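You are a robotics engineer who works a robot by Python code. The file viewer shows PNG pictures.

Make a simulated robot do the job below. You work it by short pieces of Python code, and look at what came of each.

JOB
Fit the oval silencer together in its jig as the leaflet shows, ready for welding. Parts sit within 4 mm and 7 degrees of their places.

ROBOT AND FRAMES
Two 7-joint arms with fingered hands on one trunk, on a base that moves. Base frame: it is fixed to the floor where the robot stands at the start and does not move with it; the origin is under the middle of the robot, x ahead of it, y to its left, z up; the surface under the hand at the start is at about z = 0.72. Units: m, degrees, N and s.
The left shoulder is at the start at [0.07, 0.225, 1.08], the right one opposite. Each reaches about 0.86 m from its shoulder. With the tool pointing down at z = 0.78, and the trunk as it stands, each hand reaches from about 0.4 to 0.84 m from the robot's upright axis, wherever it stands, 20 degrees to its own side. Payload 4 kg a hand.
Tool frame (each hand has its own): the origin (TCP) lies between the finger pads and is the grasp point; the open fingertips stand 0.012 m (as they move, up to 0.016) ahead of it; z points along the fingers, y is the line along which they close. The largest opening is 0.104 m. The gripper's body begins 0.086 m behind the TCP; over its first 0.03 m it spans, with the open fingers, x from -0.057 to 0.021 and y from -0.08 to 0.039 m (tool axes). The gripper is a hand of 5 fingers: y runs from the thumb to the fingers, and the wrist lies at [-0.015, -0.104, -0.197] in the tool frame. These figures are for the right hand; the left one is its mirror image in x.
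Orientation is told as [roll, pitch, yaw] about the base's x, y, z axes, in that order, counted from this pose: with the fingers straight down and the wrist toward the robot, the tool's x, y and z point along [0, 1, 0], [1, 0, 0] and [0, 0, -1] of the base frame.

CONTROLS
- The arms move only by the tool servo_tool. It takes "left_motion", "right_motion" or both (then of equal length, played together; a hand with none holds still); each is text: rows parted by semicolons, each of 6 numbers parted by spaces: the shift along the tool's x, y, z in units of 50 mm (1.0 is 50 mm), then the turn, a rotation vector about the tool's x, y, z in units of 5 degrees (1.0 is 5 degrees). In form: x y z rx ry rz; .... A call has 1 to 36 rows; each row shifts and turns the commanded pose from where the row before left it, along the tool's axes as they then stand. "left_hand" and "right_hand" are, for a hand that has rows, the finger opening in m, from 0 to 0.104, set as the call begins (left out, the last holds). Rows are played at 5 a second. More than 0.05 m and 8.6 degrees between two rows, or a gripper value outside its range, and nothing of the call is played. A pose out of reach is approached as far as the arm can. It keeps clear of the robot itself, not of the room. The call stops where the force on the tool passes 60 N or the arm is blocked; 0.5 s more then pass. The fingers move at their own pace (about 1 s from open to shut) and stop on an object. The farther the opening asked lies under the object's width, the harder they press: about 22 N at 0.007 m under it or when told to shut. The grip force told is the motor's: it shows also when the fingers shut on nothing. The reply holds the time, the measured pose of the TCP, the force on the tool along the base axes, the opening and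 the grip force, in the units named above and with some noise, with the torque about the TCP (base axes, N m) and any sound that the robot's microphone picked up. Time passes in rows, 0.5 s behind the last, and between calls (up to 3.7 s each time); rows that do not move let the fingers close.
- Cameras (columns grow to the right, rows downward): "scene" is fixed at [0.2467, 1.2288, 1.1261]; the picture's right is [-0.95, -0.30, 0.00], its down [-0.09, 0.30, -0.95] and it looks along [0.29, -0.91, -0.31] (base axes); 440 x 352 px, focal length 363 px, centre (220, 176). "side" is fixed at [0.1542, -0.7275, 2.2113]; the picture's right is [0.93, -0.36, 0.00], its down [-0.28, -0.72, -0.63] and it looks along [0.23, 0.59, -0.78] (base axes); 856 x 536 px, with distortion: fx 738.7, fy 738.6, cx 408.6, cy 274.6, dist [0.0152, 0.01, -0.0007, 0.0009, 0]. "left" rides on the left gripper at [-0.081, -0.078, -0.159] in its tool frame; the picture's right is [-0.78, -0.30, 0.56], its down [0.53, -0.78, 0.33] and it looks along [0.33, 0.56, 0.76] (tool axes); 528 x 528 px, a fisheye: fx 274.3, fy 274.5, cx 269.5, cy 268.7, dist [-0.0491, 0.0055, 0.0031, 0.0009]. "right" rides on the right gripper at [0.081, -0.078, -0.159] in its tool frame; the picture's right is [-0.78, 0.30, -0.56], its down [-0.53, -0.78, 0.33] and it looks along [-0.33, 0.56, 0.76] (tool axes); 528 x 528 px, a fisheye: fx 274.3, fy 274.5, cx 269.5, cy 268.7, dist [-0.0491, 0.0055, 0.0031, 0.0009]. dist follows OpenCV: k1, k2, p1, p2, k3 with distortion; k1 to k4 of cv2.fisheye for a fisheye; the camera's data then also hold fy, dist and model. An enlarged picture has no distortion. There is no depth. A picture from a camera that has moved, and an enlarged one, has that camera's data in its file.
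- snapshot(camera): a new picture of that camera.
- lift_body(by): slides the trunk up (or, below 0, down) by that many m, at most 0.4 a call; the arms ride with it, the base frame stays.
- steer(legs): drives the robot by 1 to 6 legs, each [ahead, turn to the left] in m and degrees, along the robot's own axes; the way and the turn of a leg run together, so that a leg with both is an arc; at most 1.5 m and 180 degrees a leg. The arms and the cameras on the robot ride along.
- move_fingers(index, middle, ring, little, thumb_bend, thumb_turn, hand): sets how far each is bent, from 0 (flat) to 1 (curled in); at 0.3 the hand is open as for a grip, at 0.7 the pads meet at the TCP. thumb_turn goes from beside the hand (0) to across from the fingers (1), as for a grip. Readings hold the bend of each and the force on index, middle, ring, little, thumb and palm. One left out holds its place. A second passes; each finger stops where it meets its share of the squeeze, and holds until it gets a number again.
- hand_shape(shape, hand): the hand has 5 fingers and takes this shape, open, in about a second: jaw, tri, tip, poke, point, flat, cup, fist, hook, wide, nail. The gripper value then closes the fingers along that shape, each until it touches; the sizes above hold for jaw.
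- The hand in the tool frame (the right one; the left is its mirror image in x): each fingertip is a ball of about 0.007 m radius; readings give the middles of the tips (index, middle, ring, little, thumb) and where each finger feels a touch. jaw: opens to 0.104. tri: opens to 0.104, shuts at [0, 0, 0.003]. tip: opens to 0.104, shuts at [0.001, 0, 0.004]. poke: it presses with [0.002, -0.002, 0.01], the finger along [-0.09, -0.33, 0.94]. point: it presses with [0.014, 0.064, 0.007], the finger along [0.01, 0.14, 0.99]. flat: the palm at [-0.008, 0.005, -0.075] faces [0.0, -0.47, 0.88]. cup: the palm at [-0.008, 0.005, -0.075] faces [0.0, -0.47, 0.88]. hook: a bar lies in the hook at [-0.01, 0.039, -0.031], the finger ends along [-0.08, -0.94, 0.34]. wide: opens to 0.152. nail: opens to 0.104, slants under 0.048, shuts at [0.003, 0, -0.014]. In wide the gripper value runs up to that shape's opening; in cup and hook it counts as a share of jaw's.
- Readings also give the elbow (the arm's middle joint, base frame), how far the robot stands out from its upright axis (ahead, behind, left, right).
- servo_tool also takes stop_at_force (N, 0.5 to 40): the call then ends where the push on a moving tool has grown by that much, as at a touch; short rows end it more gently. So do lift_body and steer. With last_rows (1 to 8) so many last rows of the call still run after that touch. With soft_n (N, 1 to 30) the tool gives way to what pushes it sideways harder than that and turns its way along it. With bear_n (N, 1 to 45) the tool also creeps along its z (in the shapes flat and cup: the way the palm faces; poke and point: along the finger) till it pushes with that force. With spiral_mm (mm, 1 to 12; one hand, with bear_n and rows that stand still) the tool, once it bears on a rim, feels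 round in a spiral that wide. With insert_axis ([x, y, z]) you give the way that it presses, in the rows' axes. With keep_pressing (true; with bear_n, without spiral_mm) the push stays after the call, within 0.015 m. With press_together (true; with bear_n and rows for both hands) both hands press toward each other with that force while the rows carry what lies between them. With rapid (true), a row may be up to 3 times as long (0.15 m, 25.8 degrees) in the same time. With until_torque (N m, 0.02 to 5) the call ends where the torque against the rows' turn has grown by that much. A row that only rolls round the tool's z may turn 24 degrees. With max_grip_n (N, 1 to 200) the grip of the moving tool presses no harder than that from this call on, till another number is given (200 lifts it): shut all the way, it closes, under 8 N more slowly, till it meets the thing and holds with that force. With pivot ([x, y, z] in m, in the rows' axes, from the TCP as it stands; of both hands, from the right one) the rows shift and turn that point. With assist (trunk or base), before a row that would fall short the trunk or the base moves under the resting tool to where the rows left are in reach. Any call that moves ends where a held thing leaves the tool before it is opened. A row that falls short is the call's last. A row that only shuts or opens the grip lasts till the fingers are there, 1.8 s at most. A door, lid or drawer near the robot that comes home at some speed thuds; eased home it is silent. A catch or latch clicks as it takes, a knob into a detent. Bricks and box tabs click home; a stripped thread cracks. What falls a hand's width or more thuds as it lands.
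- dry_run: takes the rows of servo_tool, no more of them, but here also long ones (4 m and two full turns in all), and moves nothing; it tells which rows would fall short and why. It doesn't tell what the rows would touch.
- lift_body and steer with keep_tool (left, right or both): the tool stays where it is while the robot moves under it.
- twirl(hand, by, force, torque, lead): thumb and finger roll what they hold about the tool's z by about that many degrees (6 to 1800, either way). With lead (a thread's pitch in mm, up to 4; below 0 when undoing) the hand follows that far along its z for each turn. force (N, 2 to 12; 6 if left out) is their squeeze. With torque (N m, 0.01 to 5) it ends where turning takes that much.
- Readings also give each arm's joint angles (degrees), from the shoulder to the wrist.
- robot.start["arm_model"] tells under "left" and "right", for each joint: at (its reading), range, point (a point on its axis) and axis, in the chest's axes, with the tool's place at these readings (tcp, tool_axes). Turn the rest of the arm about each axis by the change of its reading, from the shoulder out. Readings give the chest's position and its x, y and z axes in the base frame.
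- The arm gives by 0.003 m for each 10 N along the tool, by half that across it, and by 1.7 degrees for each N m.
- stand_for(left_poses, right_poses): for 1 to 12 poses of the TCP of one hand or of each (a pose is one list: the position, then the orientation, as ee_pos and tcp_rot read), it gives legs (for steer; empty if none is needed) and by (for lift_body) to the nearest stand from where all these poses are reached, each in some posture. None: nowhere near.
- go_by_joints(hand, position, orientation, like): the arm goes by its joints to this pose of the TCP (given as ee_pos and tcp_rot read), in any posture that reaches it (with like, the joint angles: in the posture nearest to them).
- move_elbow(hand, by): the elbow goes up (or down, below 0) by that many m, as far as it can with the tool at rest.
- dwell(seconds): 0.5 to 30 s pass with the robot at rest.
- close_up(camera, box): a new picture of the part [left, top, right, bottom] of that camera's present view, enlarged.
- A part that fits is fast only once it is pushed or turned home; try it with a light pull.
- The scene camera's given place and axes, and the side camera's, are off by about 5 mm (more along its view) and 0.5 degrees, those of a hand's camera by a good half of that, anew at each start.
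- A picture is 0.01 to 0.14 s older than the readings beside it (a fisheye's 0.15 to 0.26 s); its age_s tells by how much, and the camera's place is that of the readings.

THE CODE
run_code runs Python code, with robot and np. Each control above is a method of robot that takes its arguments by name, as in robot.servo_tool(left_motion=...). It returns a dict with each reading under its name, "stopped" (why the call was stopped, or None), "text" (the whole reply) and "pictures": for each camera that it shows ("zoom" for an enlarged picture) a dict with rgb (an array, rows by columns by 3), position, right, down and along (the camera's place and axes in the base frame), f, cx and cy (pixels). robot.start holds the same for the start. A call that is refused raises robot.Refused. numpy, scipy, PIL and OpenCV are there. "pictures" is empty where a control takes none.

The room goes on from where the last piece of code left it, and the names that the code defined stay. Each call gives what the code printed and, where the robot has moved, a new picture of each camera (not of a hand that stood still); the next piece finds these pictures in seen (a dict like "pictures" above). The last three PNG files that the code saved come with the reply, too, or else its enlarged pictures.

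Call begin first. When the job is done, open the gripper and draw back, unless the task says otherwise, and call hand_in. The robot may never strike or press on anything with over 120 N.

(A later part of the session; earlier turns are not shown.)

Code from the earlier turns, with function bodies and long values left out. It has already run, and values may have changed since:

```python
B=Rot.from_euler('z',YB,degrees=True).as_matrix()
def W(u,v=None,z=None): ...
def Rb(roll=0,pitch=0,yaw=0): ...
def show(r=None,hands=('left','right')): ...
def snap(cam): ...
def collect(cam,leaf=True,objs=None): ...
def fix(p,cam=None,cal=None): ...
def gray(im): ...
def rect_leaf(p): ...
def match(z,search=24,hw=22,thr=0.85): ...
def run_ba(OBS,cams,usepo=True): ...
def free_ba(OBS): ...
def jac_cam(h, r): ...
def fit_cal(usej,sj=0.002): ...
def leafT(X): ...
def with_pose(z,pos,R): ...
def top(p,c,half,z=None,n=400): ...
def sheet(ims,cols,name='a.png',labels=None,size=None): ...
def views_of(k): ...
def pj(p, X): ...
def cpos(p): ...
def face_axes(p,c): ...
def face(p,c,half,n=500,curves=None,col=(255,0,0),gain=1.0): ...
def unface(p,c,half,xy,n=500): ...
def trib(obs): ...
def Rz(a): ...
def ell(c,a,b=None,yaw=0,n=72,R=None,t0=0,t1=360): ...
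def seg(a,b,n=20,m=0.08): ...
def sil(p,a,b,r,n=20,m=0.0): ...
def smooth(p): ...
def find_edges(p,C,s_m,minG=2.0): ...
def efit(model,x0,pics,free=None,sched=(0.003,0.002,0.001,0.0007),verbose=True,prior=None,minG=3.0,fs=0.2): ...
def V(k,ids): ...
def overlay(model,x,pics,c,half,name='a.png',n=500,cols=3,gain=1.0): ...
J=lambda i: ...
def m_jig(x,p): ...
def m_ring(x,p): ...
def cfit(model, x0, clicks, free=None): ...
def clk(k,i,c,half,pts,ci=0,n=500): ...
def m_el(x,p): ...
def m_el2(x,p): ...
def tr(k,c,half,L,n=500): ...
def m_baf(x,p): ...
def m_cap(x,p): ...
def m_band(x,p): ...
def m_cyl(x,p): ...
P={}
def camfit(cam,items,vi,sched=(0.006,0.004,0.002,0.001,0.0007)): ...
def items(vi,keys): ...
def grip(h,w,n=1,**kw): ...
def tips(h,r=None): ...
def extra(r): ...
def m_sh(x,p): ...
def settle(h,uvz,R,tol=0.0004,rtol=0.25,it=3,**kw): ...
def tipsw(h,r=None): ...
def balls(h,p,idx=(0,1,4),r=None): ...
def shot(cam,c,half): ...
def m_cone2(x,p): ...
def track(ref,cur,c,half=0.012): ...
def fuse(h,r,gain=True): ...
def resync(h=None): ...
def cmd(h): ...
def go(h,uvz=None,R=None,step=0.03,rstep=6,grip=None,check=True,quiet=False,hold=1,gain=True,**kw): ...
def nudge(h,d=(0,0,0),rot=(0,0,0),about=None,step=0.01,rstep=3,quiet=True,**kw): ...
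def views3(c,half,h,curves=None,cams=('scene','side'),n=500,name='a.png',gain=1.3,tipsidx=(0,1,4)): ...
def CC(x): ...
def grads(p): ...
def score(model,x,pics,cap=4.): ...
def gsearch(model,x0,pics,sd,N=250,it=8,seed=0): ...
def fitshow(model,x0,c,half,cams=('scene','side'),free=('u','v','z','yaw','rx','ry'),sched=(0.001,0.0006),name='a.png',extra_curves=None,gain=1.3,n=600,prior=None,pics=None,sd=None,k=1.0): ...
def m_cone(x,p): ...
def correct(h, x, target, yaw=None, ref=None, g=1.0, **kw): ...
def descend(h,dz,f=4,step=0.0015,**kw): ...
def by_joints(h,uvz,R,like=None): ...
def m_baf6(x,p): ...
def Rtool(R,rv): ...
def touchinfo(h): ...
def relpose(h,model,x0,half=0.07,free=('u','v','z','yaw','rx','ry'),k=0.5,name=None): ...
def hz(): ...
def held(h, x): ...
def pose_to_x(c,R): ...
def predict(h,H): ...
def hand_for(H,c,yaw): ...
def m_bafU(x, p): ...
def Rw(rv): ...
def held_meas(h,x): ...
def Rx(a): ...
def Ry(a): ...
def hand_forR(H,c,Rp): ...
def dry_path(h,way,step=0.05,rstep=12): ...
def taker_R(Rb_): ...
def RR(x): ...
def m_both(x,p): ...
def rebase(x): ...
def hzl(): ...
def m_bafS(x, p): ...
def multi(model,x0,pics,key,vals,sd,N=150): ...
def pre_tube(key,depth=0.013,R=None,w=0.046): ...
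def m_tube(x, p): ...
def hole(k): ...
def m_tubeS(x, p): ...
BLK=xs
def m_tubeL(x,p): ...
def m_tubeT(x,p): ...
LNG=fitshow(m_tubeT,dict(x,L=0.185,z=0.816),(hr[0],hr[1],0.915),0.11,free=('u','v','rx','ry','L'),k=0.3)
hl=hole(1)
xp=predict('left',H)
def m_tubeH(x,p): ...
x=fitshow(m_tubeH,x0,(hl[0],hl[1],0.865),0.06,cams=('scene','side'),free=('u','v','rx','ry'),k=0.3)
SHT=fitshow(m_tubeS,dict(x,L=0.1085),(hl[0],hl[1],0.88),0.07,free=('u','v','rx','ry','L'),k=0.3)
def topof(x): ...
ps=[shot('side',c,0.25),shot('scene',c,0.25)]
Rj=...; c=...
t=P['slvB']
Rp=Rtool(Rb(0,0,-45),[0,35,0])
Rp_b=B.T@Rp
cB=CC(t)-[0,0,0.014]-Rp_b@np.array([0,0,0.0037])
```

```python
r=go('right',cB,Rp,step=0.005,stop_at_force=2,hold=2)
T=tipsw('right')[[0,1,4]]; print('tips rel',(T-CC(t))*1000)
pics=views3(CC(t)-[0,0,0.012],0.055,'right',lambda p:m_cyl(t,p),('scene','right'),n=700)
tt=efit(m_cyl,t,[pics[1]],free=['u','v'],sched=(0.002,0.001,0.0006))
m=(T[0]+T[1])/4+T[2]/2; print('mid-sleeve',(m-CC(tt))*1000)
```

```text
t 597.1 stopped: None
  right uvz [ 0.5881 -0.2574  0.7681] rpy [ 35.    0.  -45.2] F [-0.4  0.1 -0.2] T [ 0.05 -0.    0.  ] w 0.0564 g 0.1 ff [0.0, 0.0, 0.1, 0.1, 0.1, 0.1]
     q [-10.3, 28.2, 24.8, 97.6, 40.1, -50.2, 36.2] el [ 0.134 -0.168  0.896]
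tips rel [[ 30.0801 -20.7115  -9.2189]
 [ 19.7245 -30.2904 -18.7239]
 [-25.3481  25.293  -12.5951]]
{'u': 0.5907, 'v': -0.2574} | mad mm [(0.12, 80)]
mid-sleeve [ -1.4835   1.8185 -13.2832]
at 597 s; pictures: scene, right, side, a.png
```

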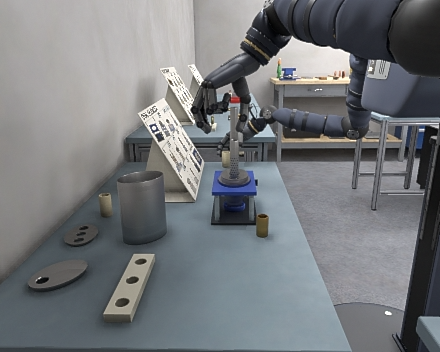

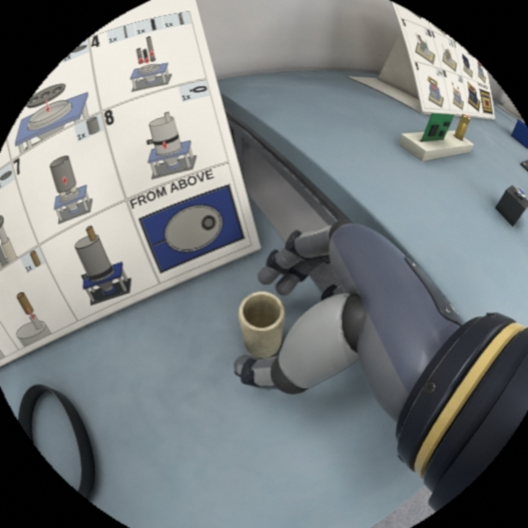

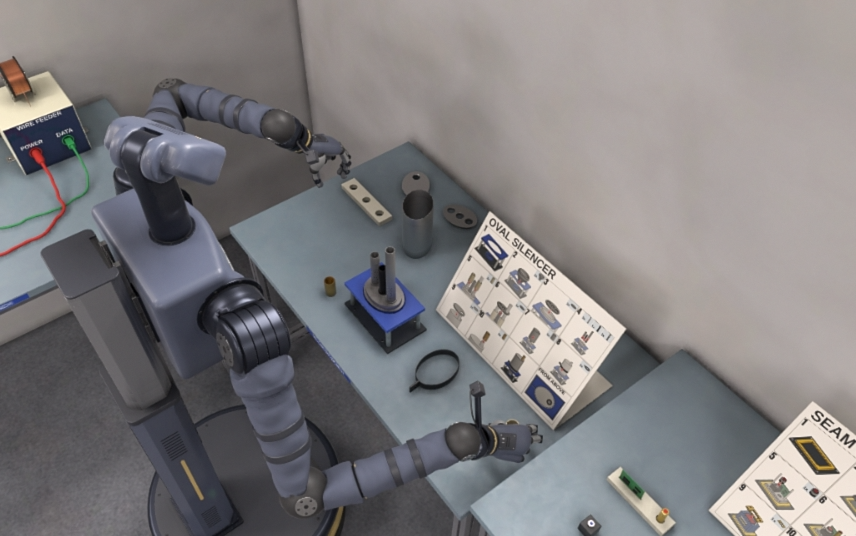

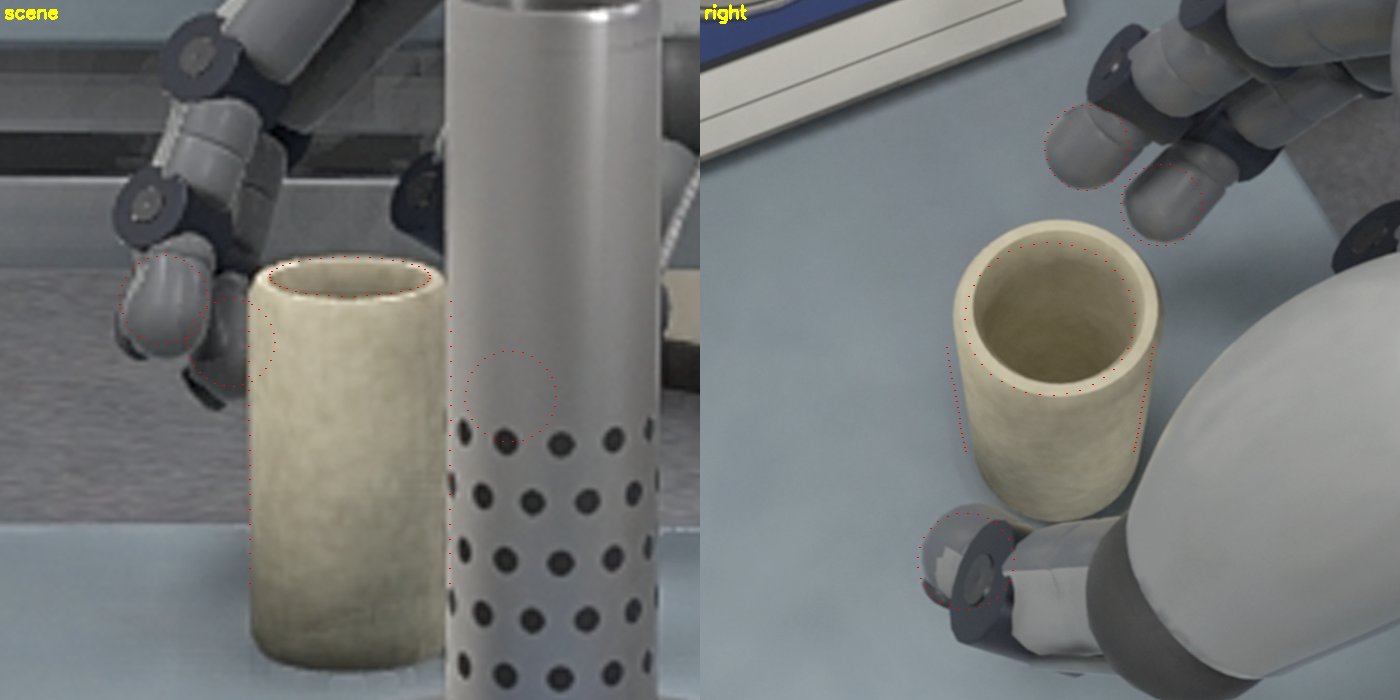

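```python
nudge('right',(0.0007,-0.0007,0))
grip('right',0.036,4,max_grip_n=2); r=grip('right',0.015,8,max_grip_n=5); show(r,('right',)); touchinfo('right')
def m_slv(x,p):  # origin: centre of the bottom end
    c=CC(x);R=RR(x);ax=R[:,2]; d=(cpos(p)-c)@R; az=np.degrees(np.arctan2(d[1],d[0]))
    out=sil(p,c+0.003*ax,c+(x['L']-x.get('top',0.025))*ax,x['ro'],30)+[ell(c,x['ro']-0.0004,R=R,n=24,t0=az-70,t1=az+70)]
    if x.get('rim',1): out+=[ell(c+x['L']*ax,x['ri'],R=R,n=36)]
    return out
x0=dict(u=t['u'],v=t['v'],z=0.719,rx=0,ry=0,L=0.06,ro=0.0157,ri=0.0126)
pics=views3(CC(t)-[0,0,0.022],0.055,'right',lambda p:m_slv(x0,p),('scene','right'),n=700)
```

```text
t 601.2 stopped: None
  right uvz [ 0.5896 -0.2572  0.7673] rpy [ 35.   -0.1 -45.1] F [-0.1 -0.1  0.1] T [-0.07  0.02  0.  ] w 0.0258 g 4.7 ff [2.2, 3.3, 0.0, 0.1, 5.4, 0.1]
     q [-10.1, 28.2, 24.7, 97.5, 40.0, -50.2, 36.3] el [ 0.135 -0.165  0.89 ]
     idx c [ 9.2 19.1  4.6] touch-c [-2.1 -4.2 -1.2] F 2.2
     mid c [-9.1 19.7  4.5] touch-c [ 2.1 -4.7  0.8] F 3.3
     thb c [  1.4 -21.4   3.2] touch-c [-1.3  6.2 -0.3] F 5.4
at 601 s; pictures: scene, right, side, a.png
```

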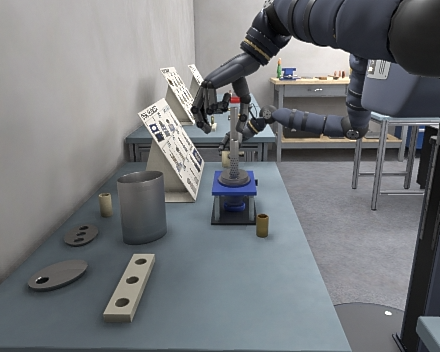

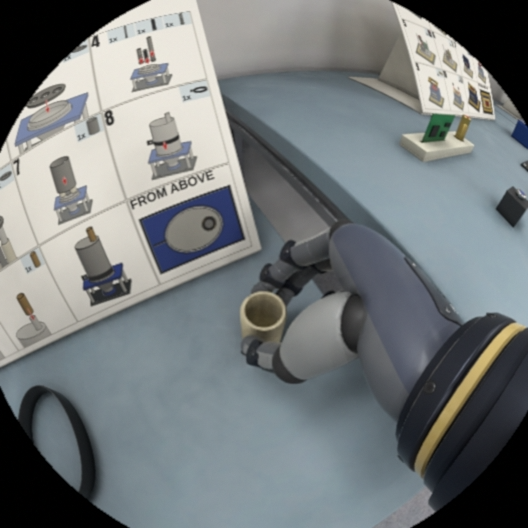

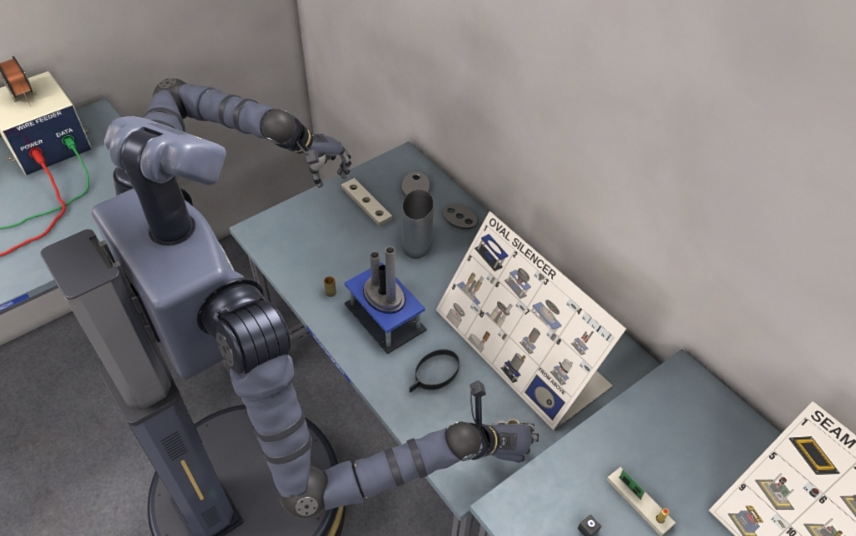

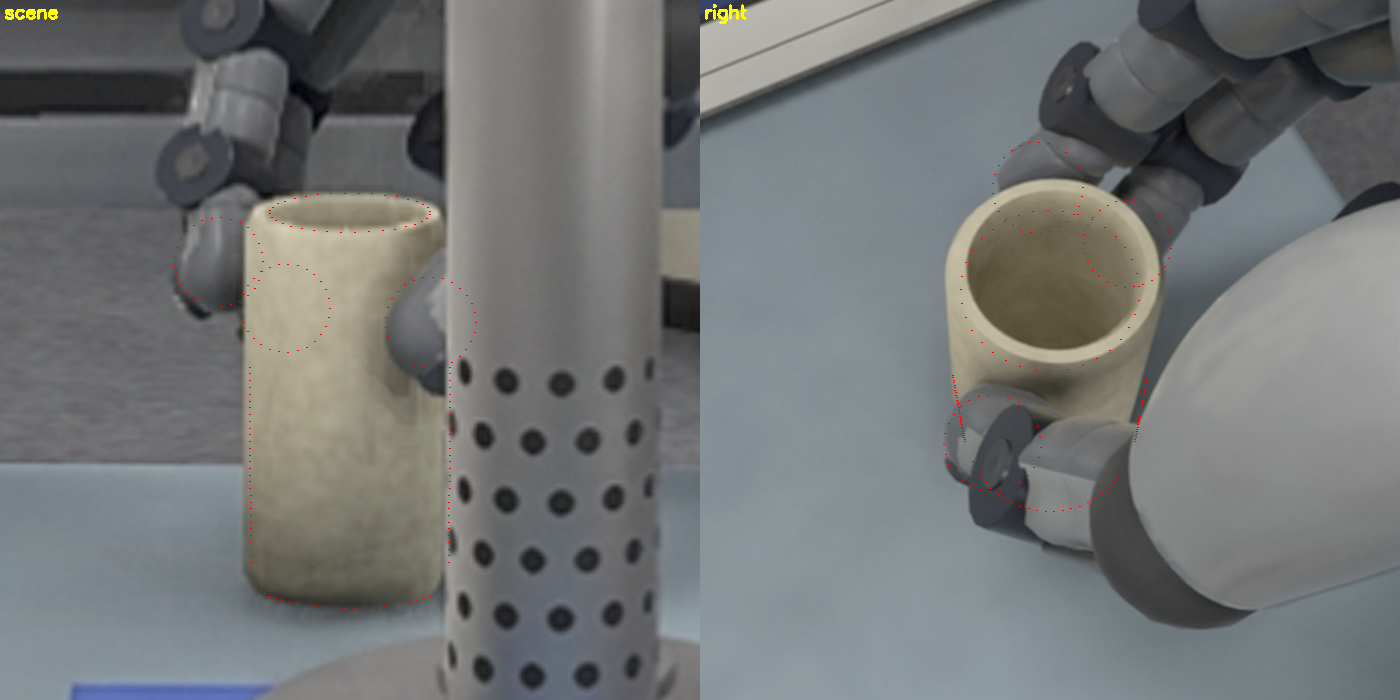

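```python
r=nudge('right',(0,0,0.012),step=0.002,hold=4); show(r,('right',)); touchinfo('right')
x=fitshow(m_slv,dict(x0,z=0.731),CC(t)-[0,0,0.012],0.055,cams=('scene','right'),free=('u','v','z','rx','ry'),k=0.5)
```

```text
t 603.3 stopped: None
  right uvz [ 0.5882 -0.2571  0.7802] rpy [ 35.   -0.  -45.1] F [ 0.2 -0.2 -0.2] T [-0.03  0.01  0.  ] w 0.0258 g 5.0 ff [2.3, 3.2, 0.0, 0.0, 5.3, 0.0]
     q [-10.2, 28.8, 25.3, 99.2, 40.0, -52.0, 37.3] el [ 0.135 -0.171  0.893]
     idx c [ 9.2 19.1  4.6] touch-c [-3.3 -3.4 -1.6] F 2.3
     mid c [-9.1 19.7  4.5] touch-c [ 2.1 -4.8 -0.3] F 3.2
     thb c [  1.4 -21.4   3.2] touch-c [-1.7  6.6 -0.3] F 5.3
{'u': 0.5907, 'v': -0.2532, 'z': 0.7316, 'rx': 2.1021, 'ry': -0.7566} | mad mm [(0.16, 115), (0.17, 78)]
at 603 s; pictures: scene, right, side, a.png
```

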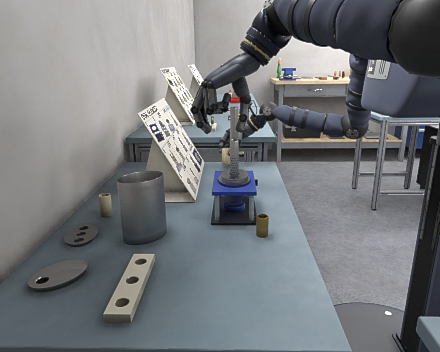

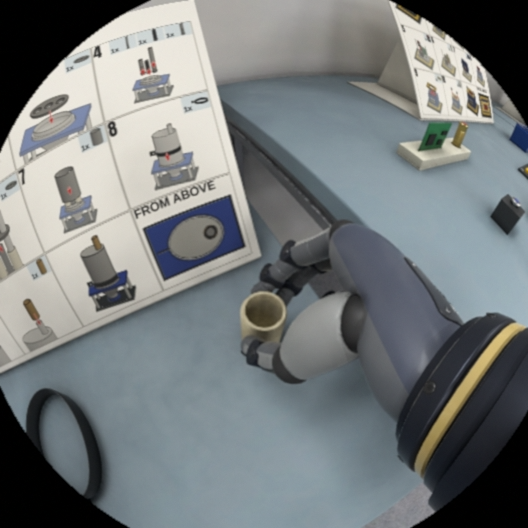

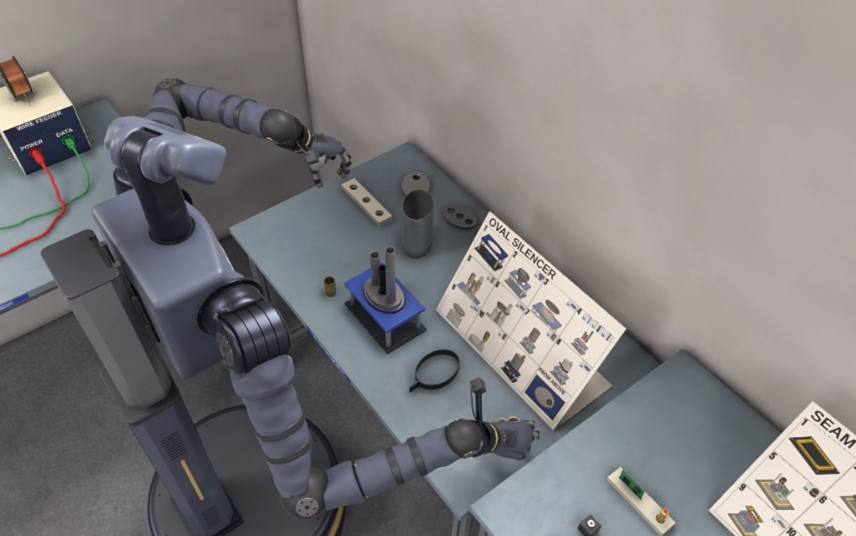

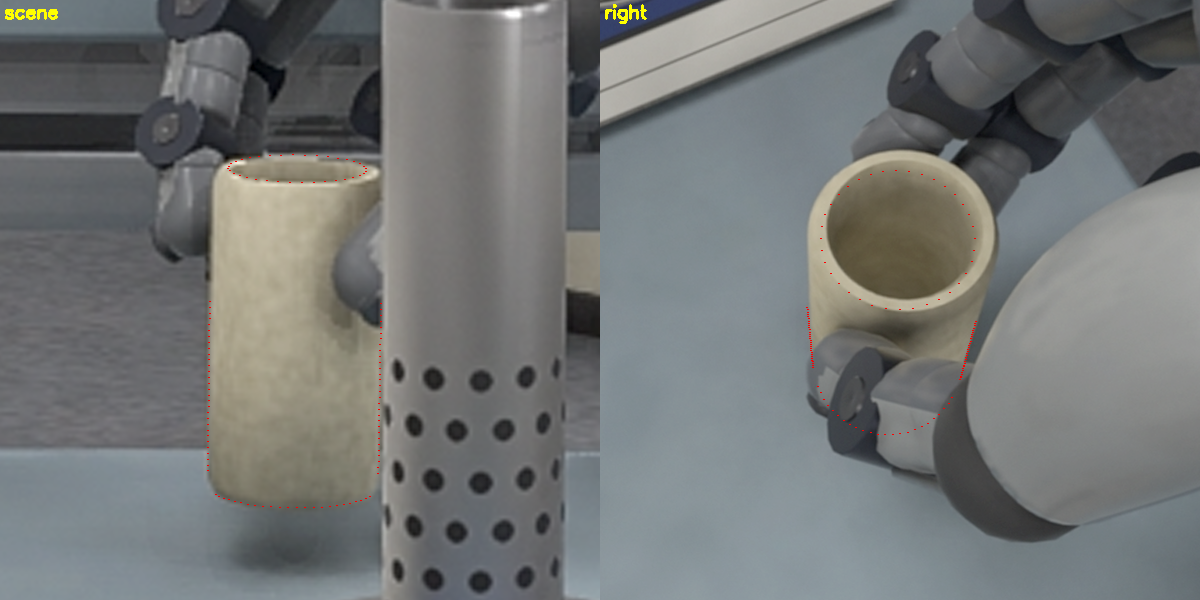

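```python
x_on=dict(x0,z=0.731,u=0.5903,v=-0.2558); H=held('right',x_on)
r=go('left',(0.47,0.58,0.98),Rb(0,-15,0),step=0.025)
Rj=Rtool(Rb(0,0,0),[0,35,0])
r=go('right',cmd('right')[0]+[0,0,0.13],None,step=0.012,hold=0,quiet=True)
r=go('right',(0.55,-0.12,0.98),Rtool(Rb(0,0,-20),[0,35,0]),step=0.012,rstep=3,hold=0)
r=go('right',(0.556,0.06,1.075),Rj,step=0.012,rstep=3,hold=3)
xp=predict('right',H); x0=dict(x,**{k:xp[k] for k in('u','v','z','rx','ry')}); print(x0)
x=fitshow(m_slv,x0,CC(x0)+[0,0,0.03],0.06,cams=('scene','side'),free=('u','v','z','rx','ry'),k=1)
```

```text
Traceback (most recent call last):
  File "code109", line 2, in <module>
    r=go('left',(0.47,0.58,0.98),Rb(0,-15,0),step=0.025)
  File "code32", line 16, in go
    if not dry_ok(d): raise RuntimeError('dry run: '+d['text'])
                      ^^^^^^^^^^^^^^^^^^^^^^^^^^^^^^^^^^^^^^^^^
RuntimeError: dry run: left hand would fall short: row 5, 6, 7, 8 (row 5: joint 4 at its end (1 is at the shoulder); short by 0.026 m and 2.0 degrees; the last pose is in reach with the trunk moved by 0.1 m; with assist the robot looks for a place from which the rows are in reach)
left fingertips at the last pose, as now bent (base frame): [[0.33, 0.685, 0.984], [0.325, 0.702, 0.984], [0.271, 0.703, 1.031], [0.266, 0.714, 1.037], [0.27, 0.677, 0.969]]
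at 603 s; pictures: scene, side
```

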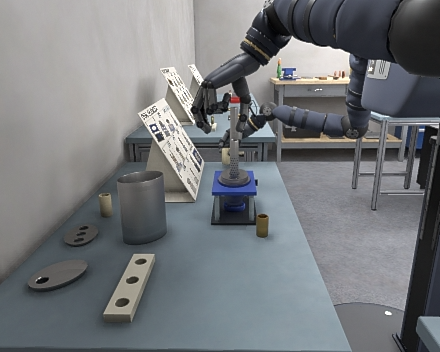

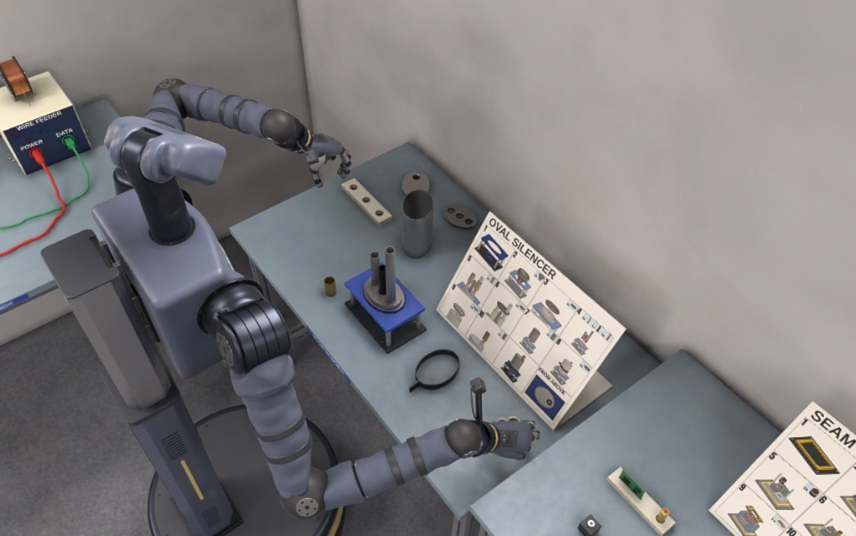

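```python
LP=((0.45,0.74,0.95),Rb(0,0,45))
print(dry_path('left',[LP]))
r=go('left',*LP,step=0.025)
Rj=Rtool(Rb(0,0,0),[0,35,0])
r=go('right',cmd('right')[0]+[0,0,0.13],None,step=0.012,hold=0,quiet=True)
r=go('right',(0.55,-0.12,0.98),Rtool(Rb(0,0,-20),[0,35,0]),step=0.012,rstep=3,hold=0)
r=go('right',(0.556,0.06,1.075),Rj,step=0.012,rstep=3,hold=3)
xp=predict('right',H); x0=dict(x,**{k:xp[k] for k in('u','v','z','rx','ry')}); print(x0)
x=fitshow(m_slv,x0,CC(x0)+[0,0,0.03],0.06,cams=('scene','side'),free=('u','v','z','rx','ry'),k=1)
```

```text
(7, 'every row is in reach')
t 606.9 stopped: None
  left uvz [0.4499 0.7396 0.9503] rpy [-0.1 -0.2 44.9] F [ 0.2 -1.1 -0.2] T [-0.04  0.03 -0.02] w 0.0464 g 0.0 ff [0.0, 0.0, 0.0, 0.1, 0.1, 0.0]
     q [71.2, 111.3, -81.9, 130.5, 52.1, -65.6, 76.7] el [0.071 0.762 1.211]
t 612.8 stopped: None
  right uvz [ 0.5481 -0.1206  0.9792] rpy [ 35.   -0.1 -20. ] F [ 0.1  0.9 -0.8] T [-0.02 -0.    0.  ] w 0.0249 g 4.6 ff [2.1, 3.4, 0.1, 0.0, 5.3, 0.0]
     q [-4.9, 43.0, 27.8, 128.5, 61.0, -80.9, 45.1] el [ 0.165 -0.235  0.942]
t 616.9 stopped: None
  right uvz [0.5552 0.0598 1.0746] rpy [35.  -0.1 -0.2] F [-0.   0.2 -0.1] T [-0.01  0.02  0.03] w 0.0248 g 4.8 ff [1.9, 3.2, 0.1, 0.0, 5.1, 0.0]
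     q [36.5, 42.6, -9.3, 132.7, 65.2, -93.0, 62.9] el [ 0.328 -0.227  0.99 ]
{'u': np.float64(0.5556018520245551), 'v': np.float64(0.062531831776345), 'z': np.float64(1.0261468857715874), 'rx': np.float64(-2.8495054840590115e-05), 'ry': np.float64(-0.014285692971596136), 'L': 0.06, 'ro': 0.0157, 'ri': 0.0126}
{'u': 0.5546, 'v': 0.0657, 'z': 1.0273, 'rx': 1.6627, 'ry': 1.5764} | mad mm [(0.12, 117), (0.31, 10)]
at 617 s; pictures: scene, right, left, side, a.png
```

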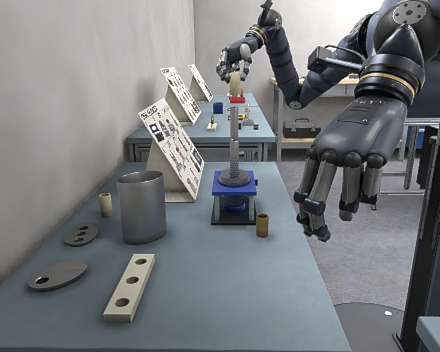

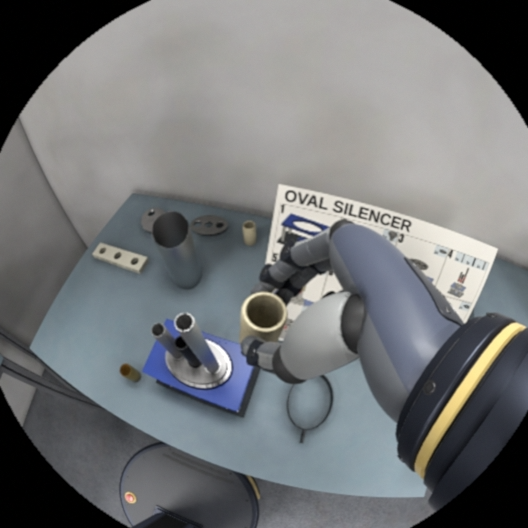

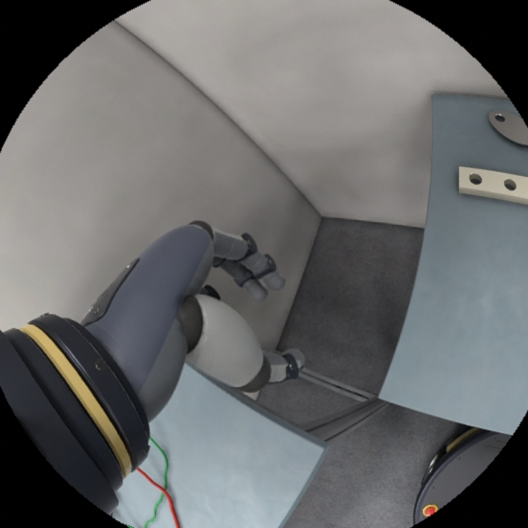

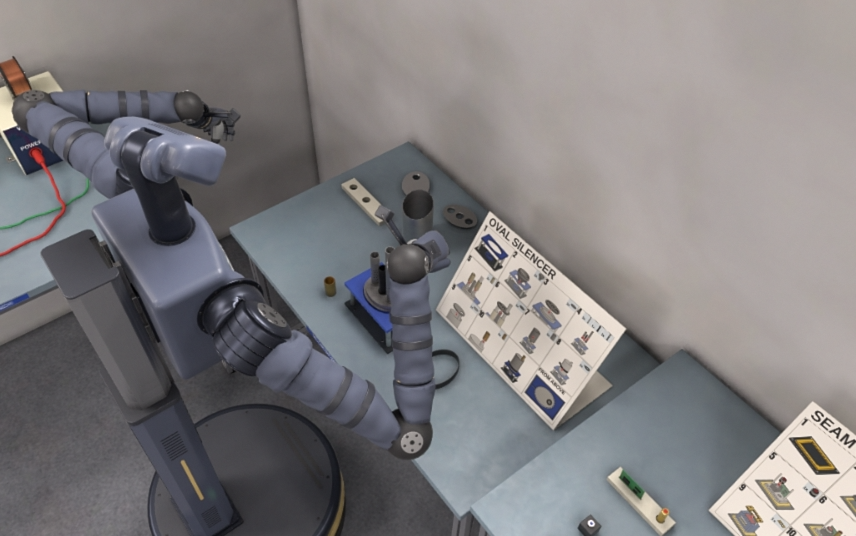

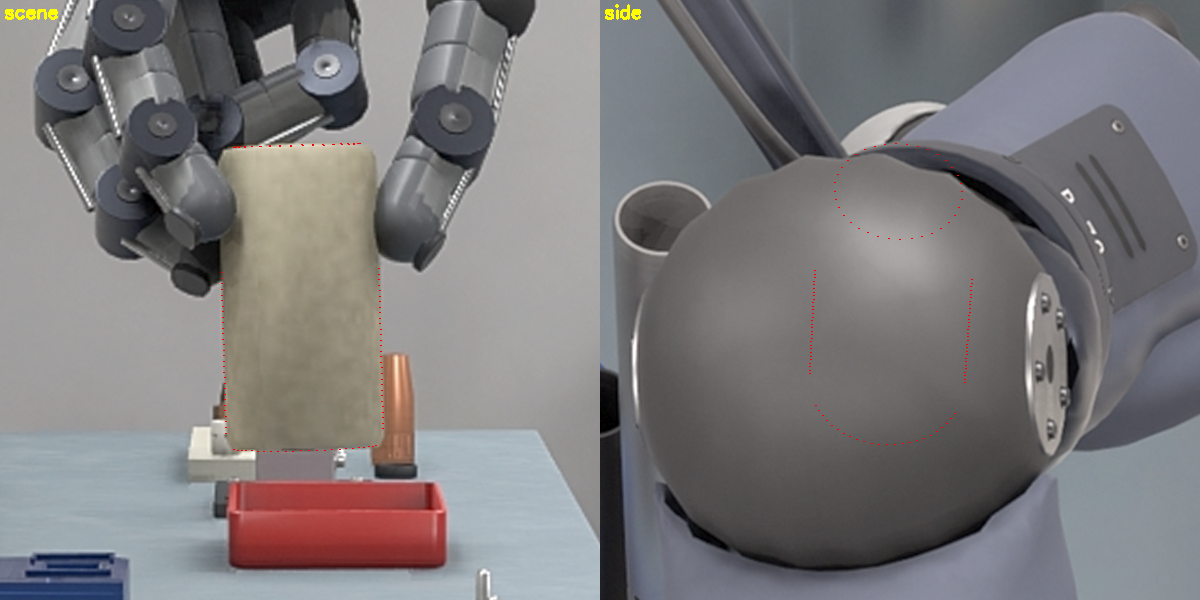

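```python
nudge('right',(0.002,0.045,-0.012),step=0.008,hold=3)
def regcam(p,model,xk,free=('u','v'),sched=(0.003,0.002,0.001,0.0006)):
    y=efit(model,xk,[p],free=list(free),sched=sched); d=CC(y)-CC(xk)
    q=dict(p); q['position']=np.array(p['position'])-W(d); print('  cam shift mm',np.round(-d*1000,1)); return q
def m_tops(x,p):
    d=CC(x); out=[]
    for q in x['list']:
        c=topof(q)+d; out+=[ell(c,0.0093,n=30)]+sil(p,c-[0,0,0.003],c-[0,0,x.get('len',0.04)],0.0107,15)
    return out
xp=predict('right',H); x0=dict(x,**{k:xp[k] for k in('u','v','z')},rx=0,ry=1.5)
c=(0.558,0.13,1.02)
pr=shot('right',c,0.075); ps=shot('scene',CC(x0)+[0,0,0.02],0.07)
print(pr.keys())
pr2=regcam(pr,m_tops,dict(u=0,v=0,z=0,list=[LNG]))
x=fitshow(m_slv,dict(x0,top=0.012),c,0.07,pics=[ps,pr2],free=('u','v','z','rx','ry'),k=0.5,extra_curves=lambda p:m_tops(dict(u=0,v=0,z=0,list=[LNG,SHT,BLK]),p),n=800)
```

```text
dict_keys(['position', 'right', 'down', 'along', 'f', 'cx', 'cy', 'age_s', 'rgb', 'cam', 'R', 'vi'])
{'u': 0.0004, 'v': 0.0002} | mad mm [(0.19, 44)]
  cam shift mm [-0.4 -0.2 -0. ]
{'u': 0.5574, 'v': 0.1107, 'z': 1.0144, 'rx': 4.5364, 'ry': 1.6527} | mad mm [(0.28, 115), (0.08, 93)]
at 619 s; pictures: scene, right, side, a.png
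```

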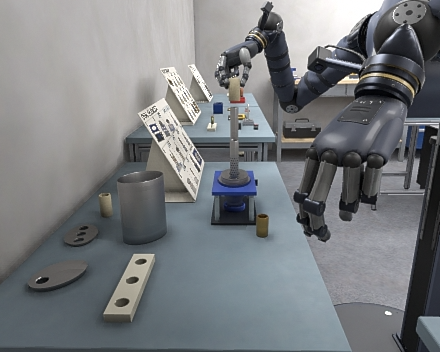

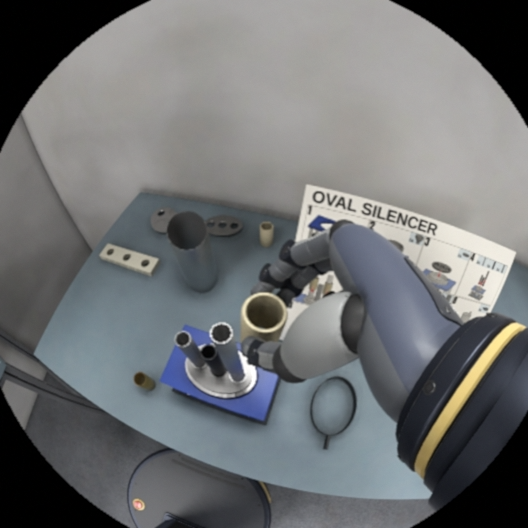

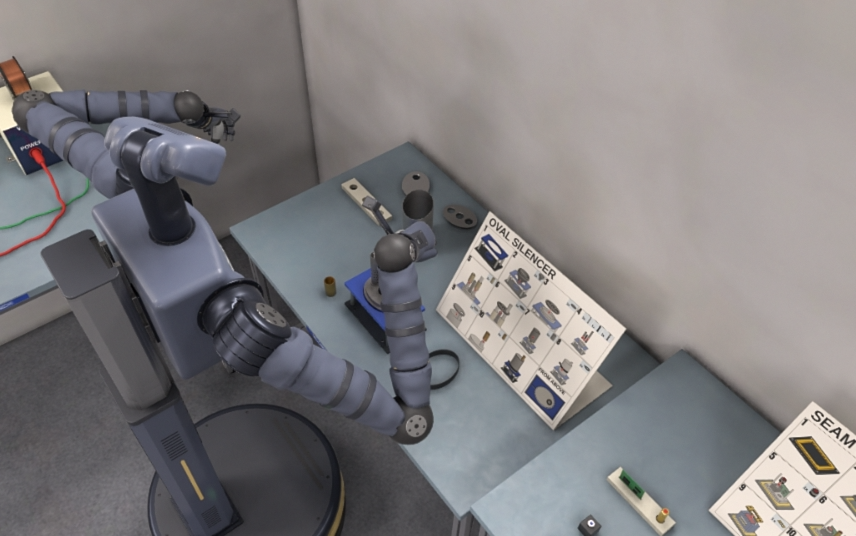

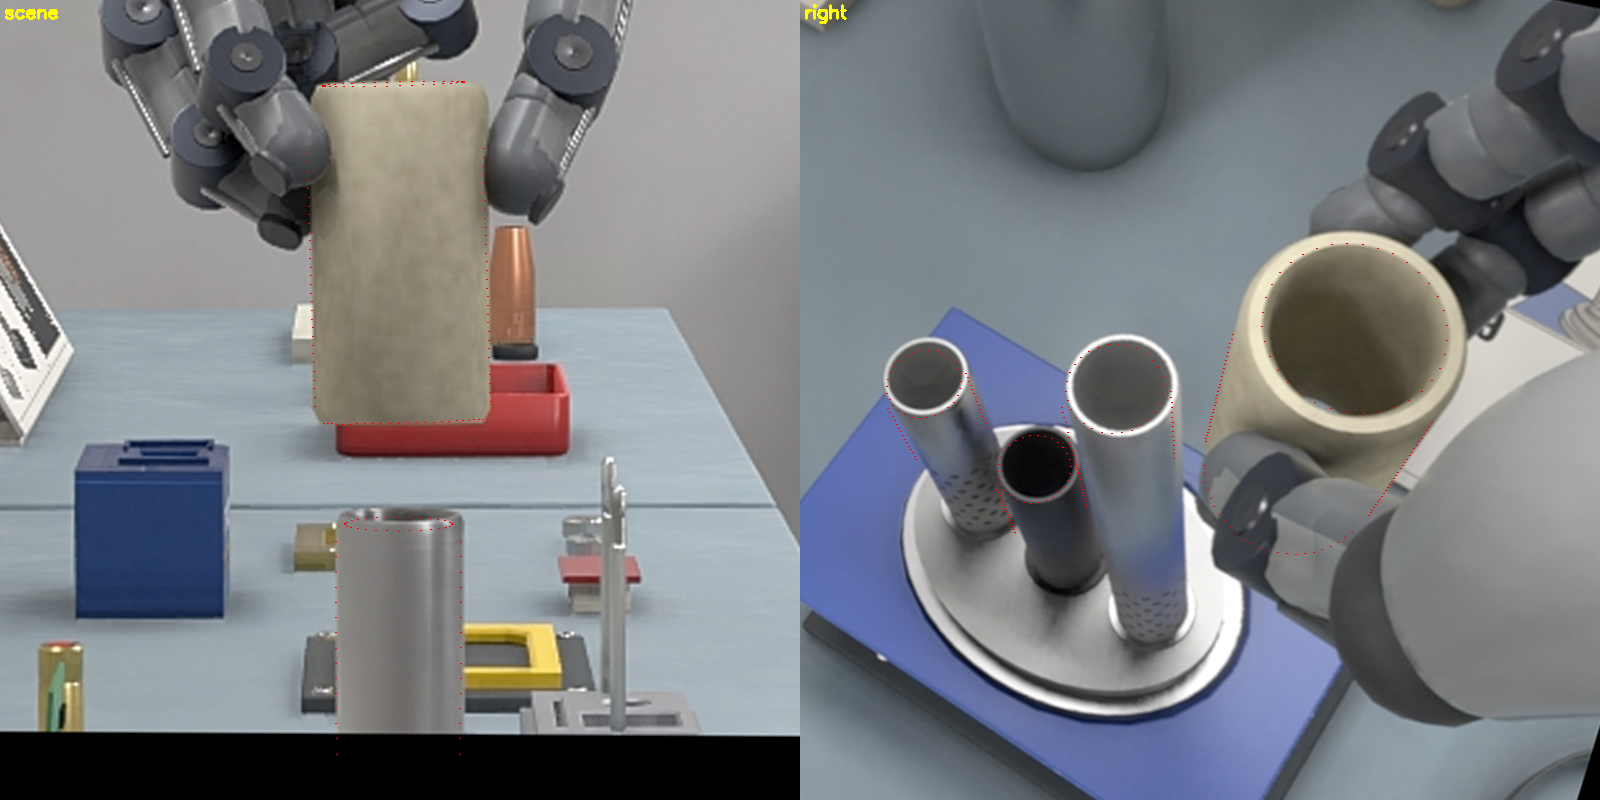

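```python
LNG=dict(LNG,u=0.5580,v=0.1483,rx=0,ry=0.1,L=0.1862); print(topof(LNG))
tl=topof(LNG)
correct('right',x,(tl[0],tl[1],1.0065),step=0.008,hold=2)
x0=dict(x,u=tl[0],v=tl[1],z=1.0065,rx=0,ry=0)
c=(0.558,0.148,1.02)
pr=shot('right',c,0.075); ps=shot('scene',c,0.07)
pr2=regcam(pr,m_tops,dict(u=0,v=0,z=0,list=[SHT]))
x=fitshow(m_slv,dict(x0,top=0.012),c,0.06,pics=[ps,pr2],free=('u','v','z','rx','ry'),k=0.4,extra_curves=lambda p:m_tops(dict(u=0,v=0,z=0,len=0.15,list=[LNG]),p)+m_tops(dict(u=0,v=0,z=0,list=[SHT]),p),n=800)
```

```text
[0.5583 0.1483 1.0022]
correct d mm [ 0.9 37.6 -7.9] rot [-4.54 -1.65  0.  ]
{'u': 0.0028, 'v': 0.0006} | mad mm [(0.12, 59)]
  cam shift mm [-2.8 -0.6 -0. ]
{'u': 0.5586, 'v': 0.1479, 'z': 1.007, 'rx': 0.7014, 'ry': -1.0994} | mad mm [(0.14, 115), (0.19, 73)]
at 621 s; pictures: scene, right, side, a.png
```

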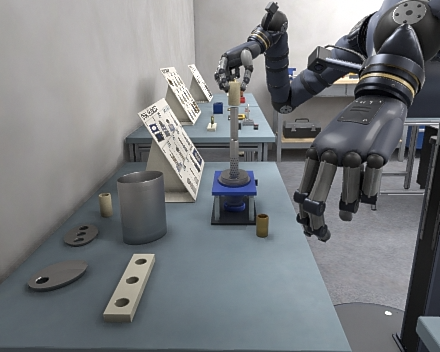

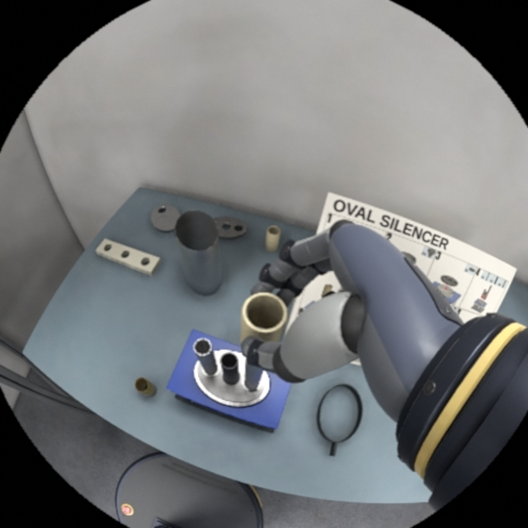

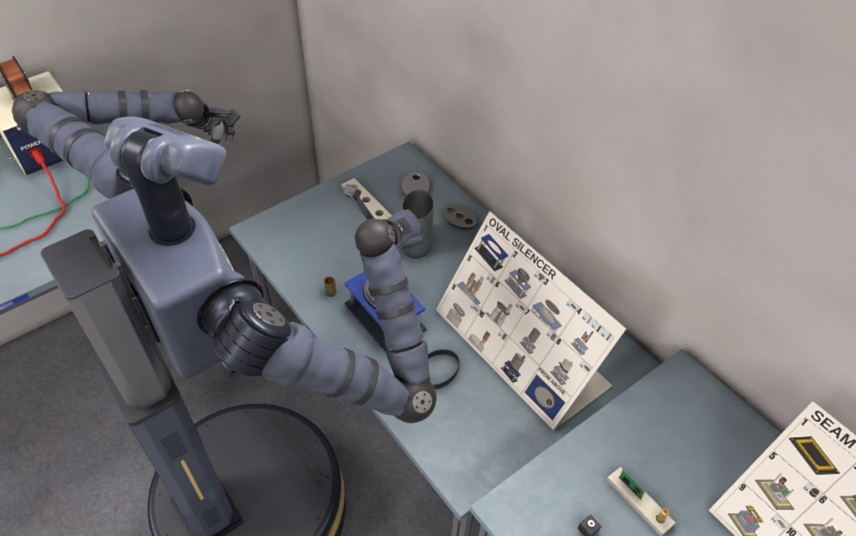

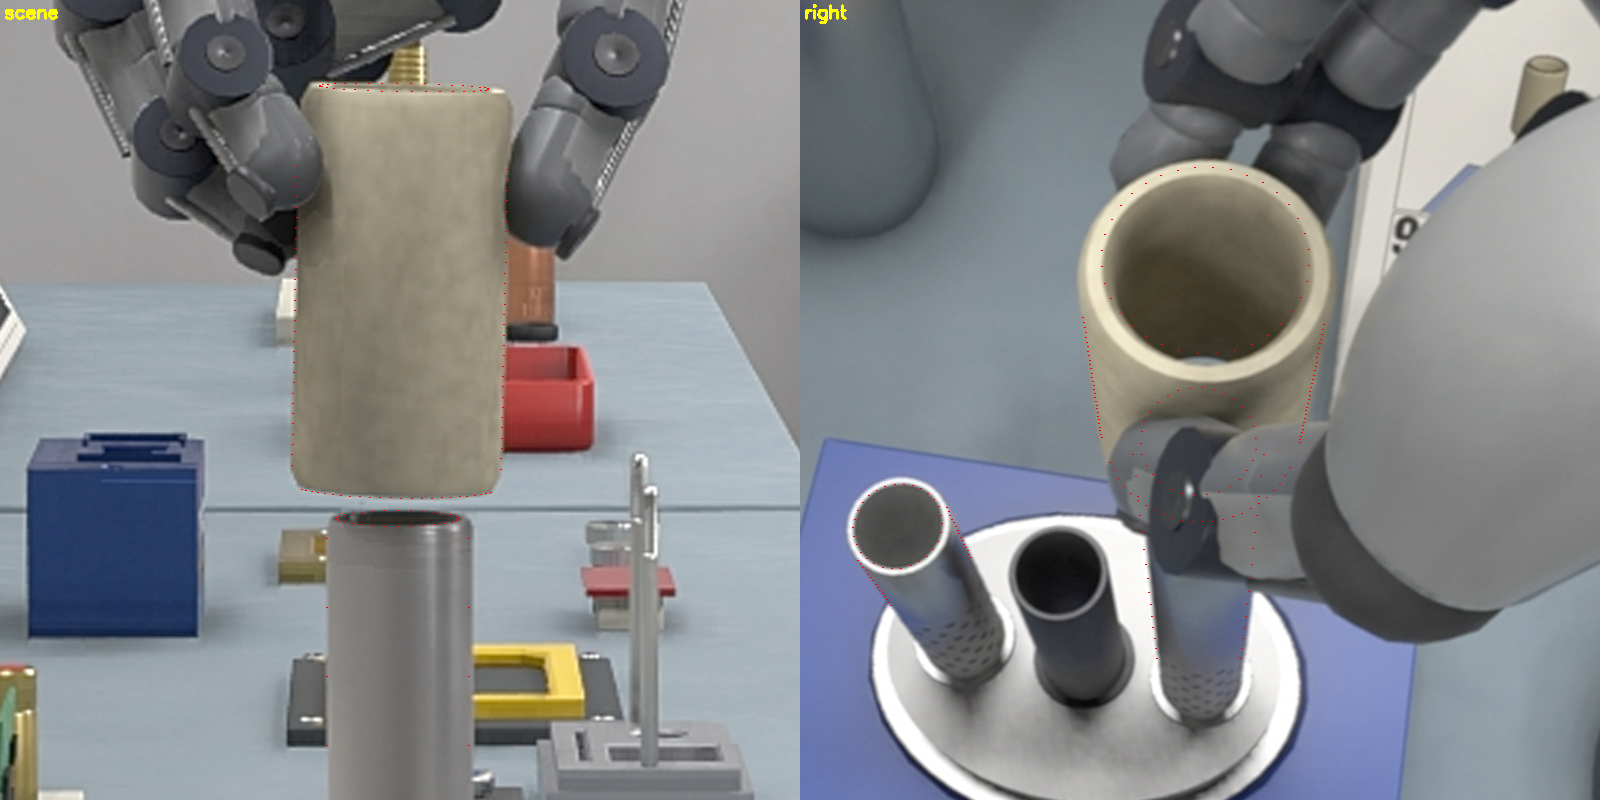

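```python
nudge('right',(-0.0003,0.0002,0),rot=(-0.3,1.0,0),about=CC(x),hold=1)
z0=cmd('right')[0][2]
st=descend('right',0.012,f=1.5,step=0.002)
if not st: st=descend('right',0.056,f=1.5,step=0.004)
print('went down',z0-cmd('right')[0][2])
c=(0.558,0.148,0.99)
pics=views3(c,0.06,None,None,('scene','right'),n=700)
```

```text
stopped: None
t 623.5 stopped: None
  right uvz [0.5586 0.1479 1.0414] rpy [30.1 -1.  -0.2] F [ 0.2 -0.2  0.1] T [-0.02 -0.   -0.02] w 0.0239 g 4.8 ff [2.2, 3.8, 0.0, 0.0, 5.5, 0.0]
     q [43.7, 31.6, -29.5, 134.1, 47.0, -97.1, 71.2] el [ 0.377 -0.169  0.983]
stopped: None
t 627.4 stopped: None
  right uvz [0.5597 0.1481 0.9858] rpy [30.1 -1.  -0.2] F [-0.4 -0.5  0.1] T [-0.    0.03  0.01] w 0.0243 g 4.6 ff [2.2, 4.4, 0.0, 0.1, 6.2, 0.0]
     q [34.3, 33.9, -32.0, 134.0, 40.2, -88.5, 68.4] el [ 0.34  -0.179  0.953]
went down 0.06800000000000062
at 627 s; pictures: scene, right, side, a.png
```

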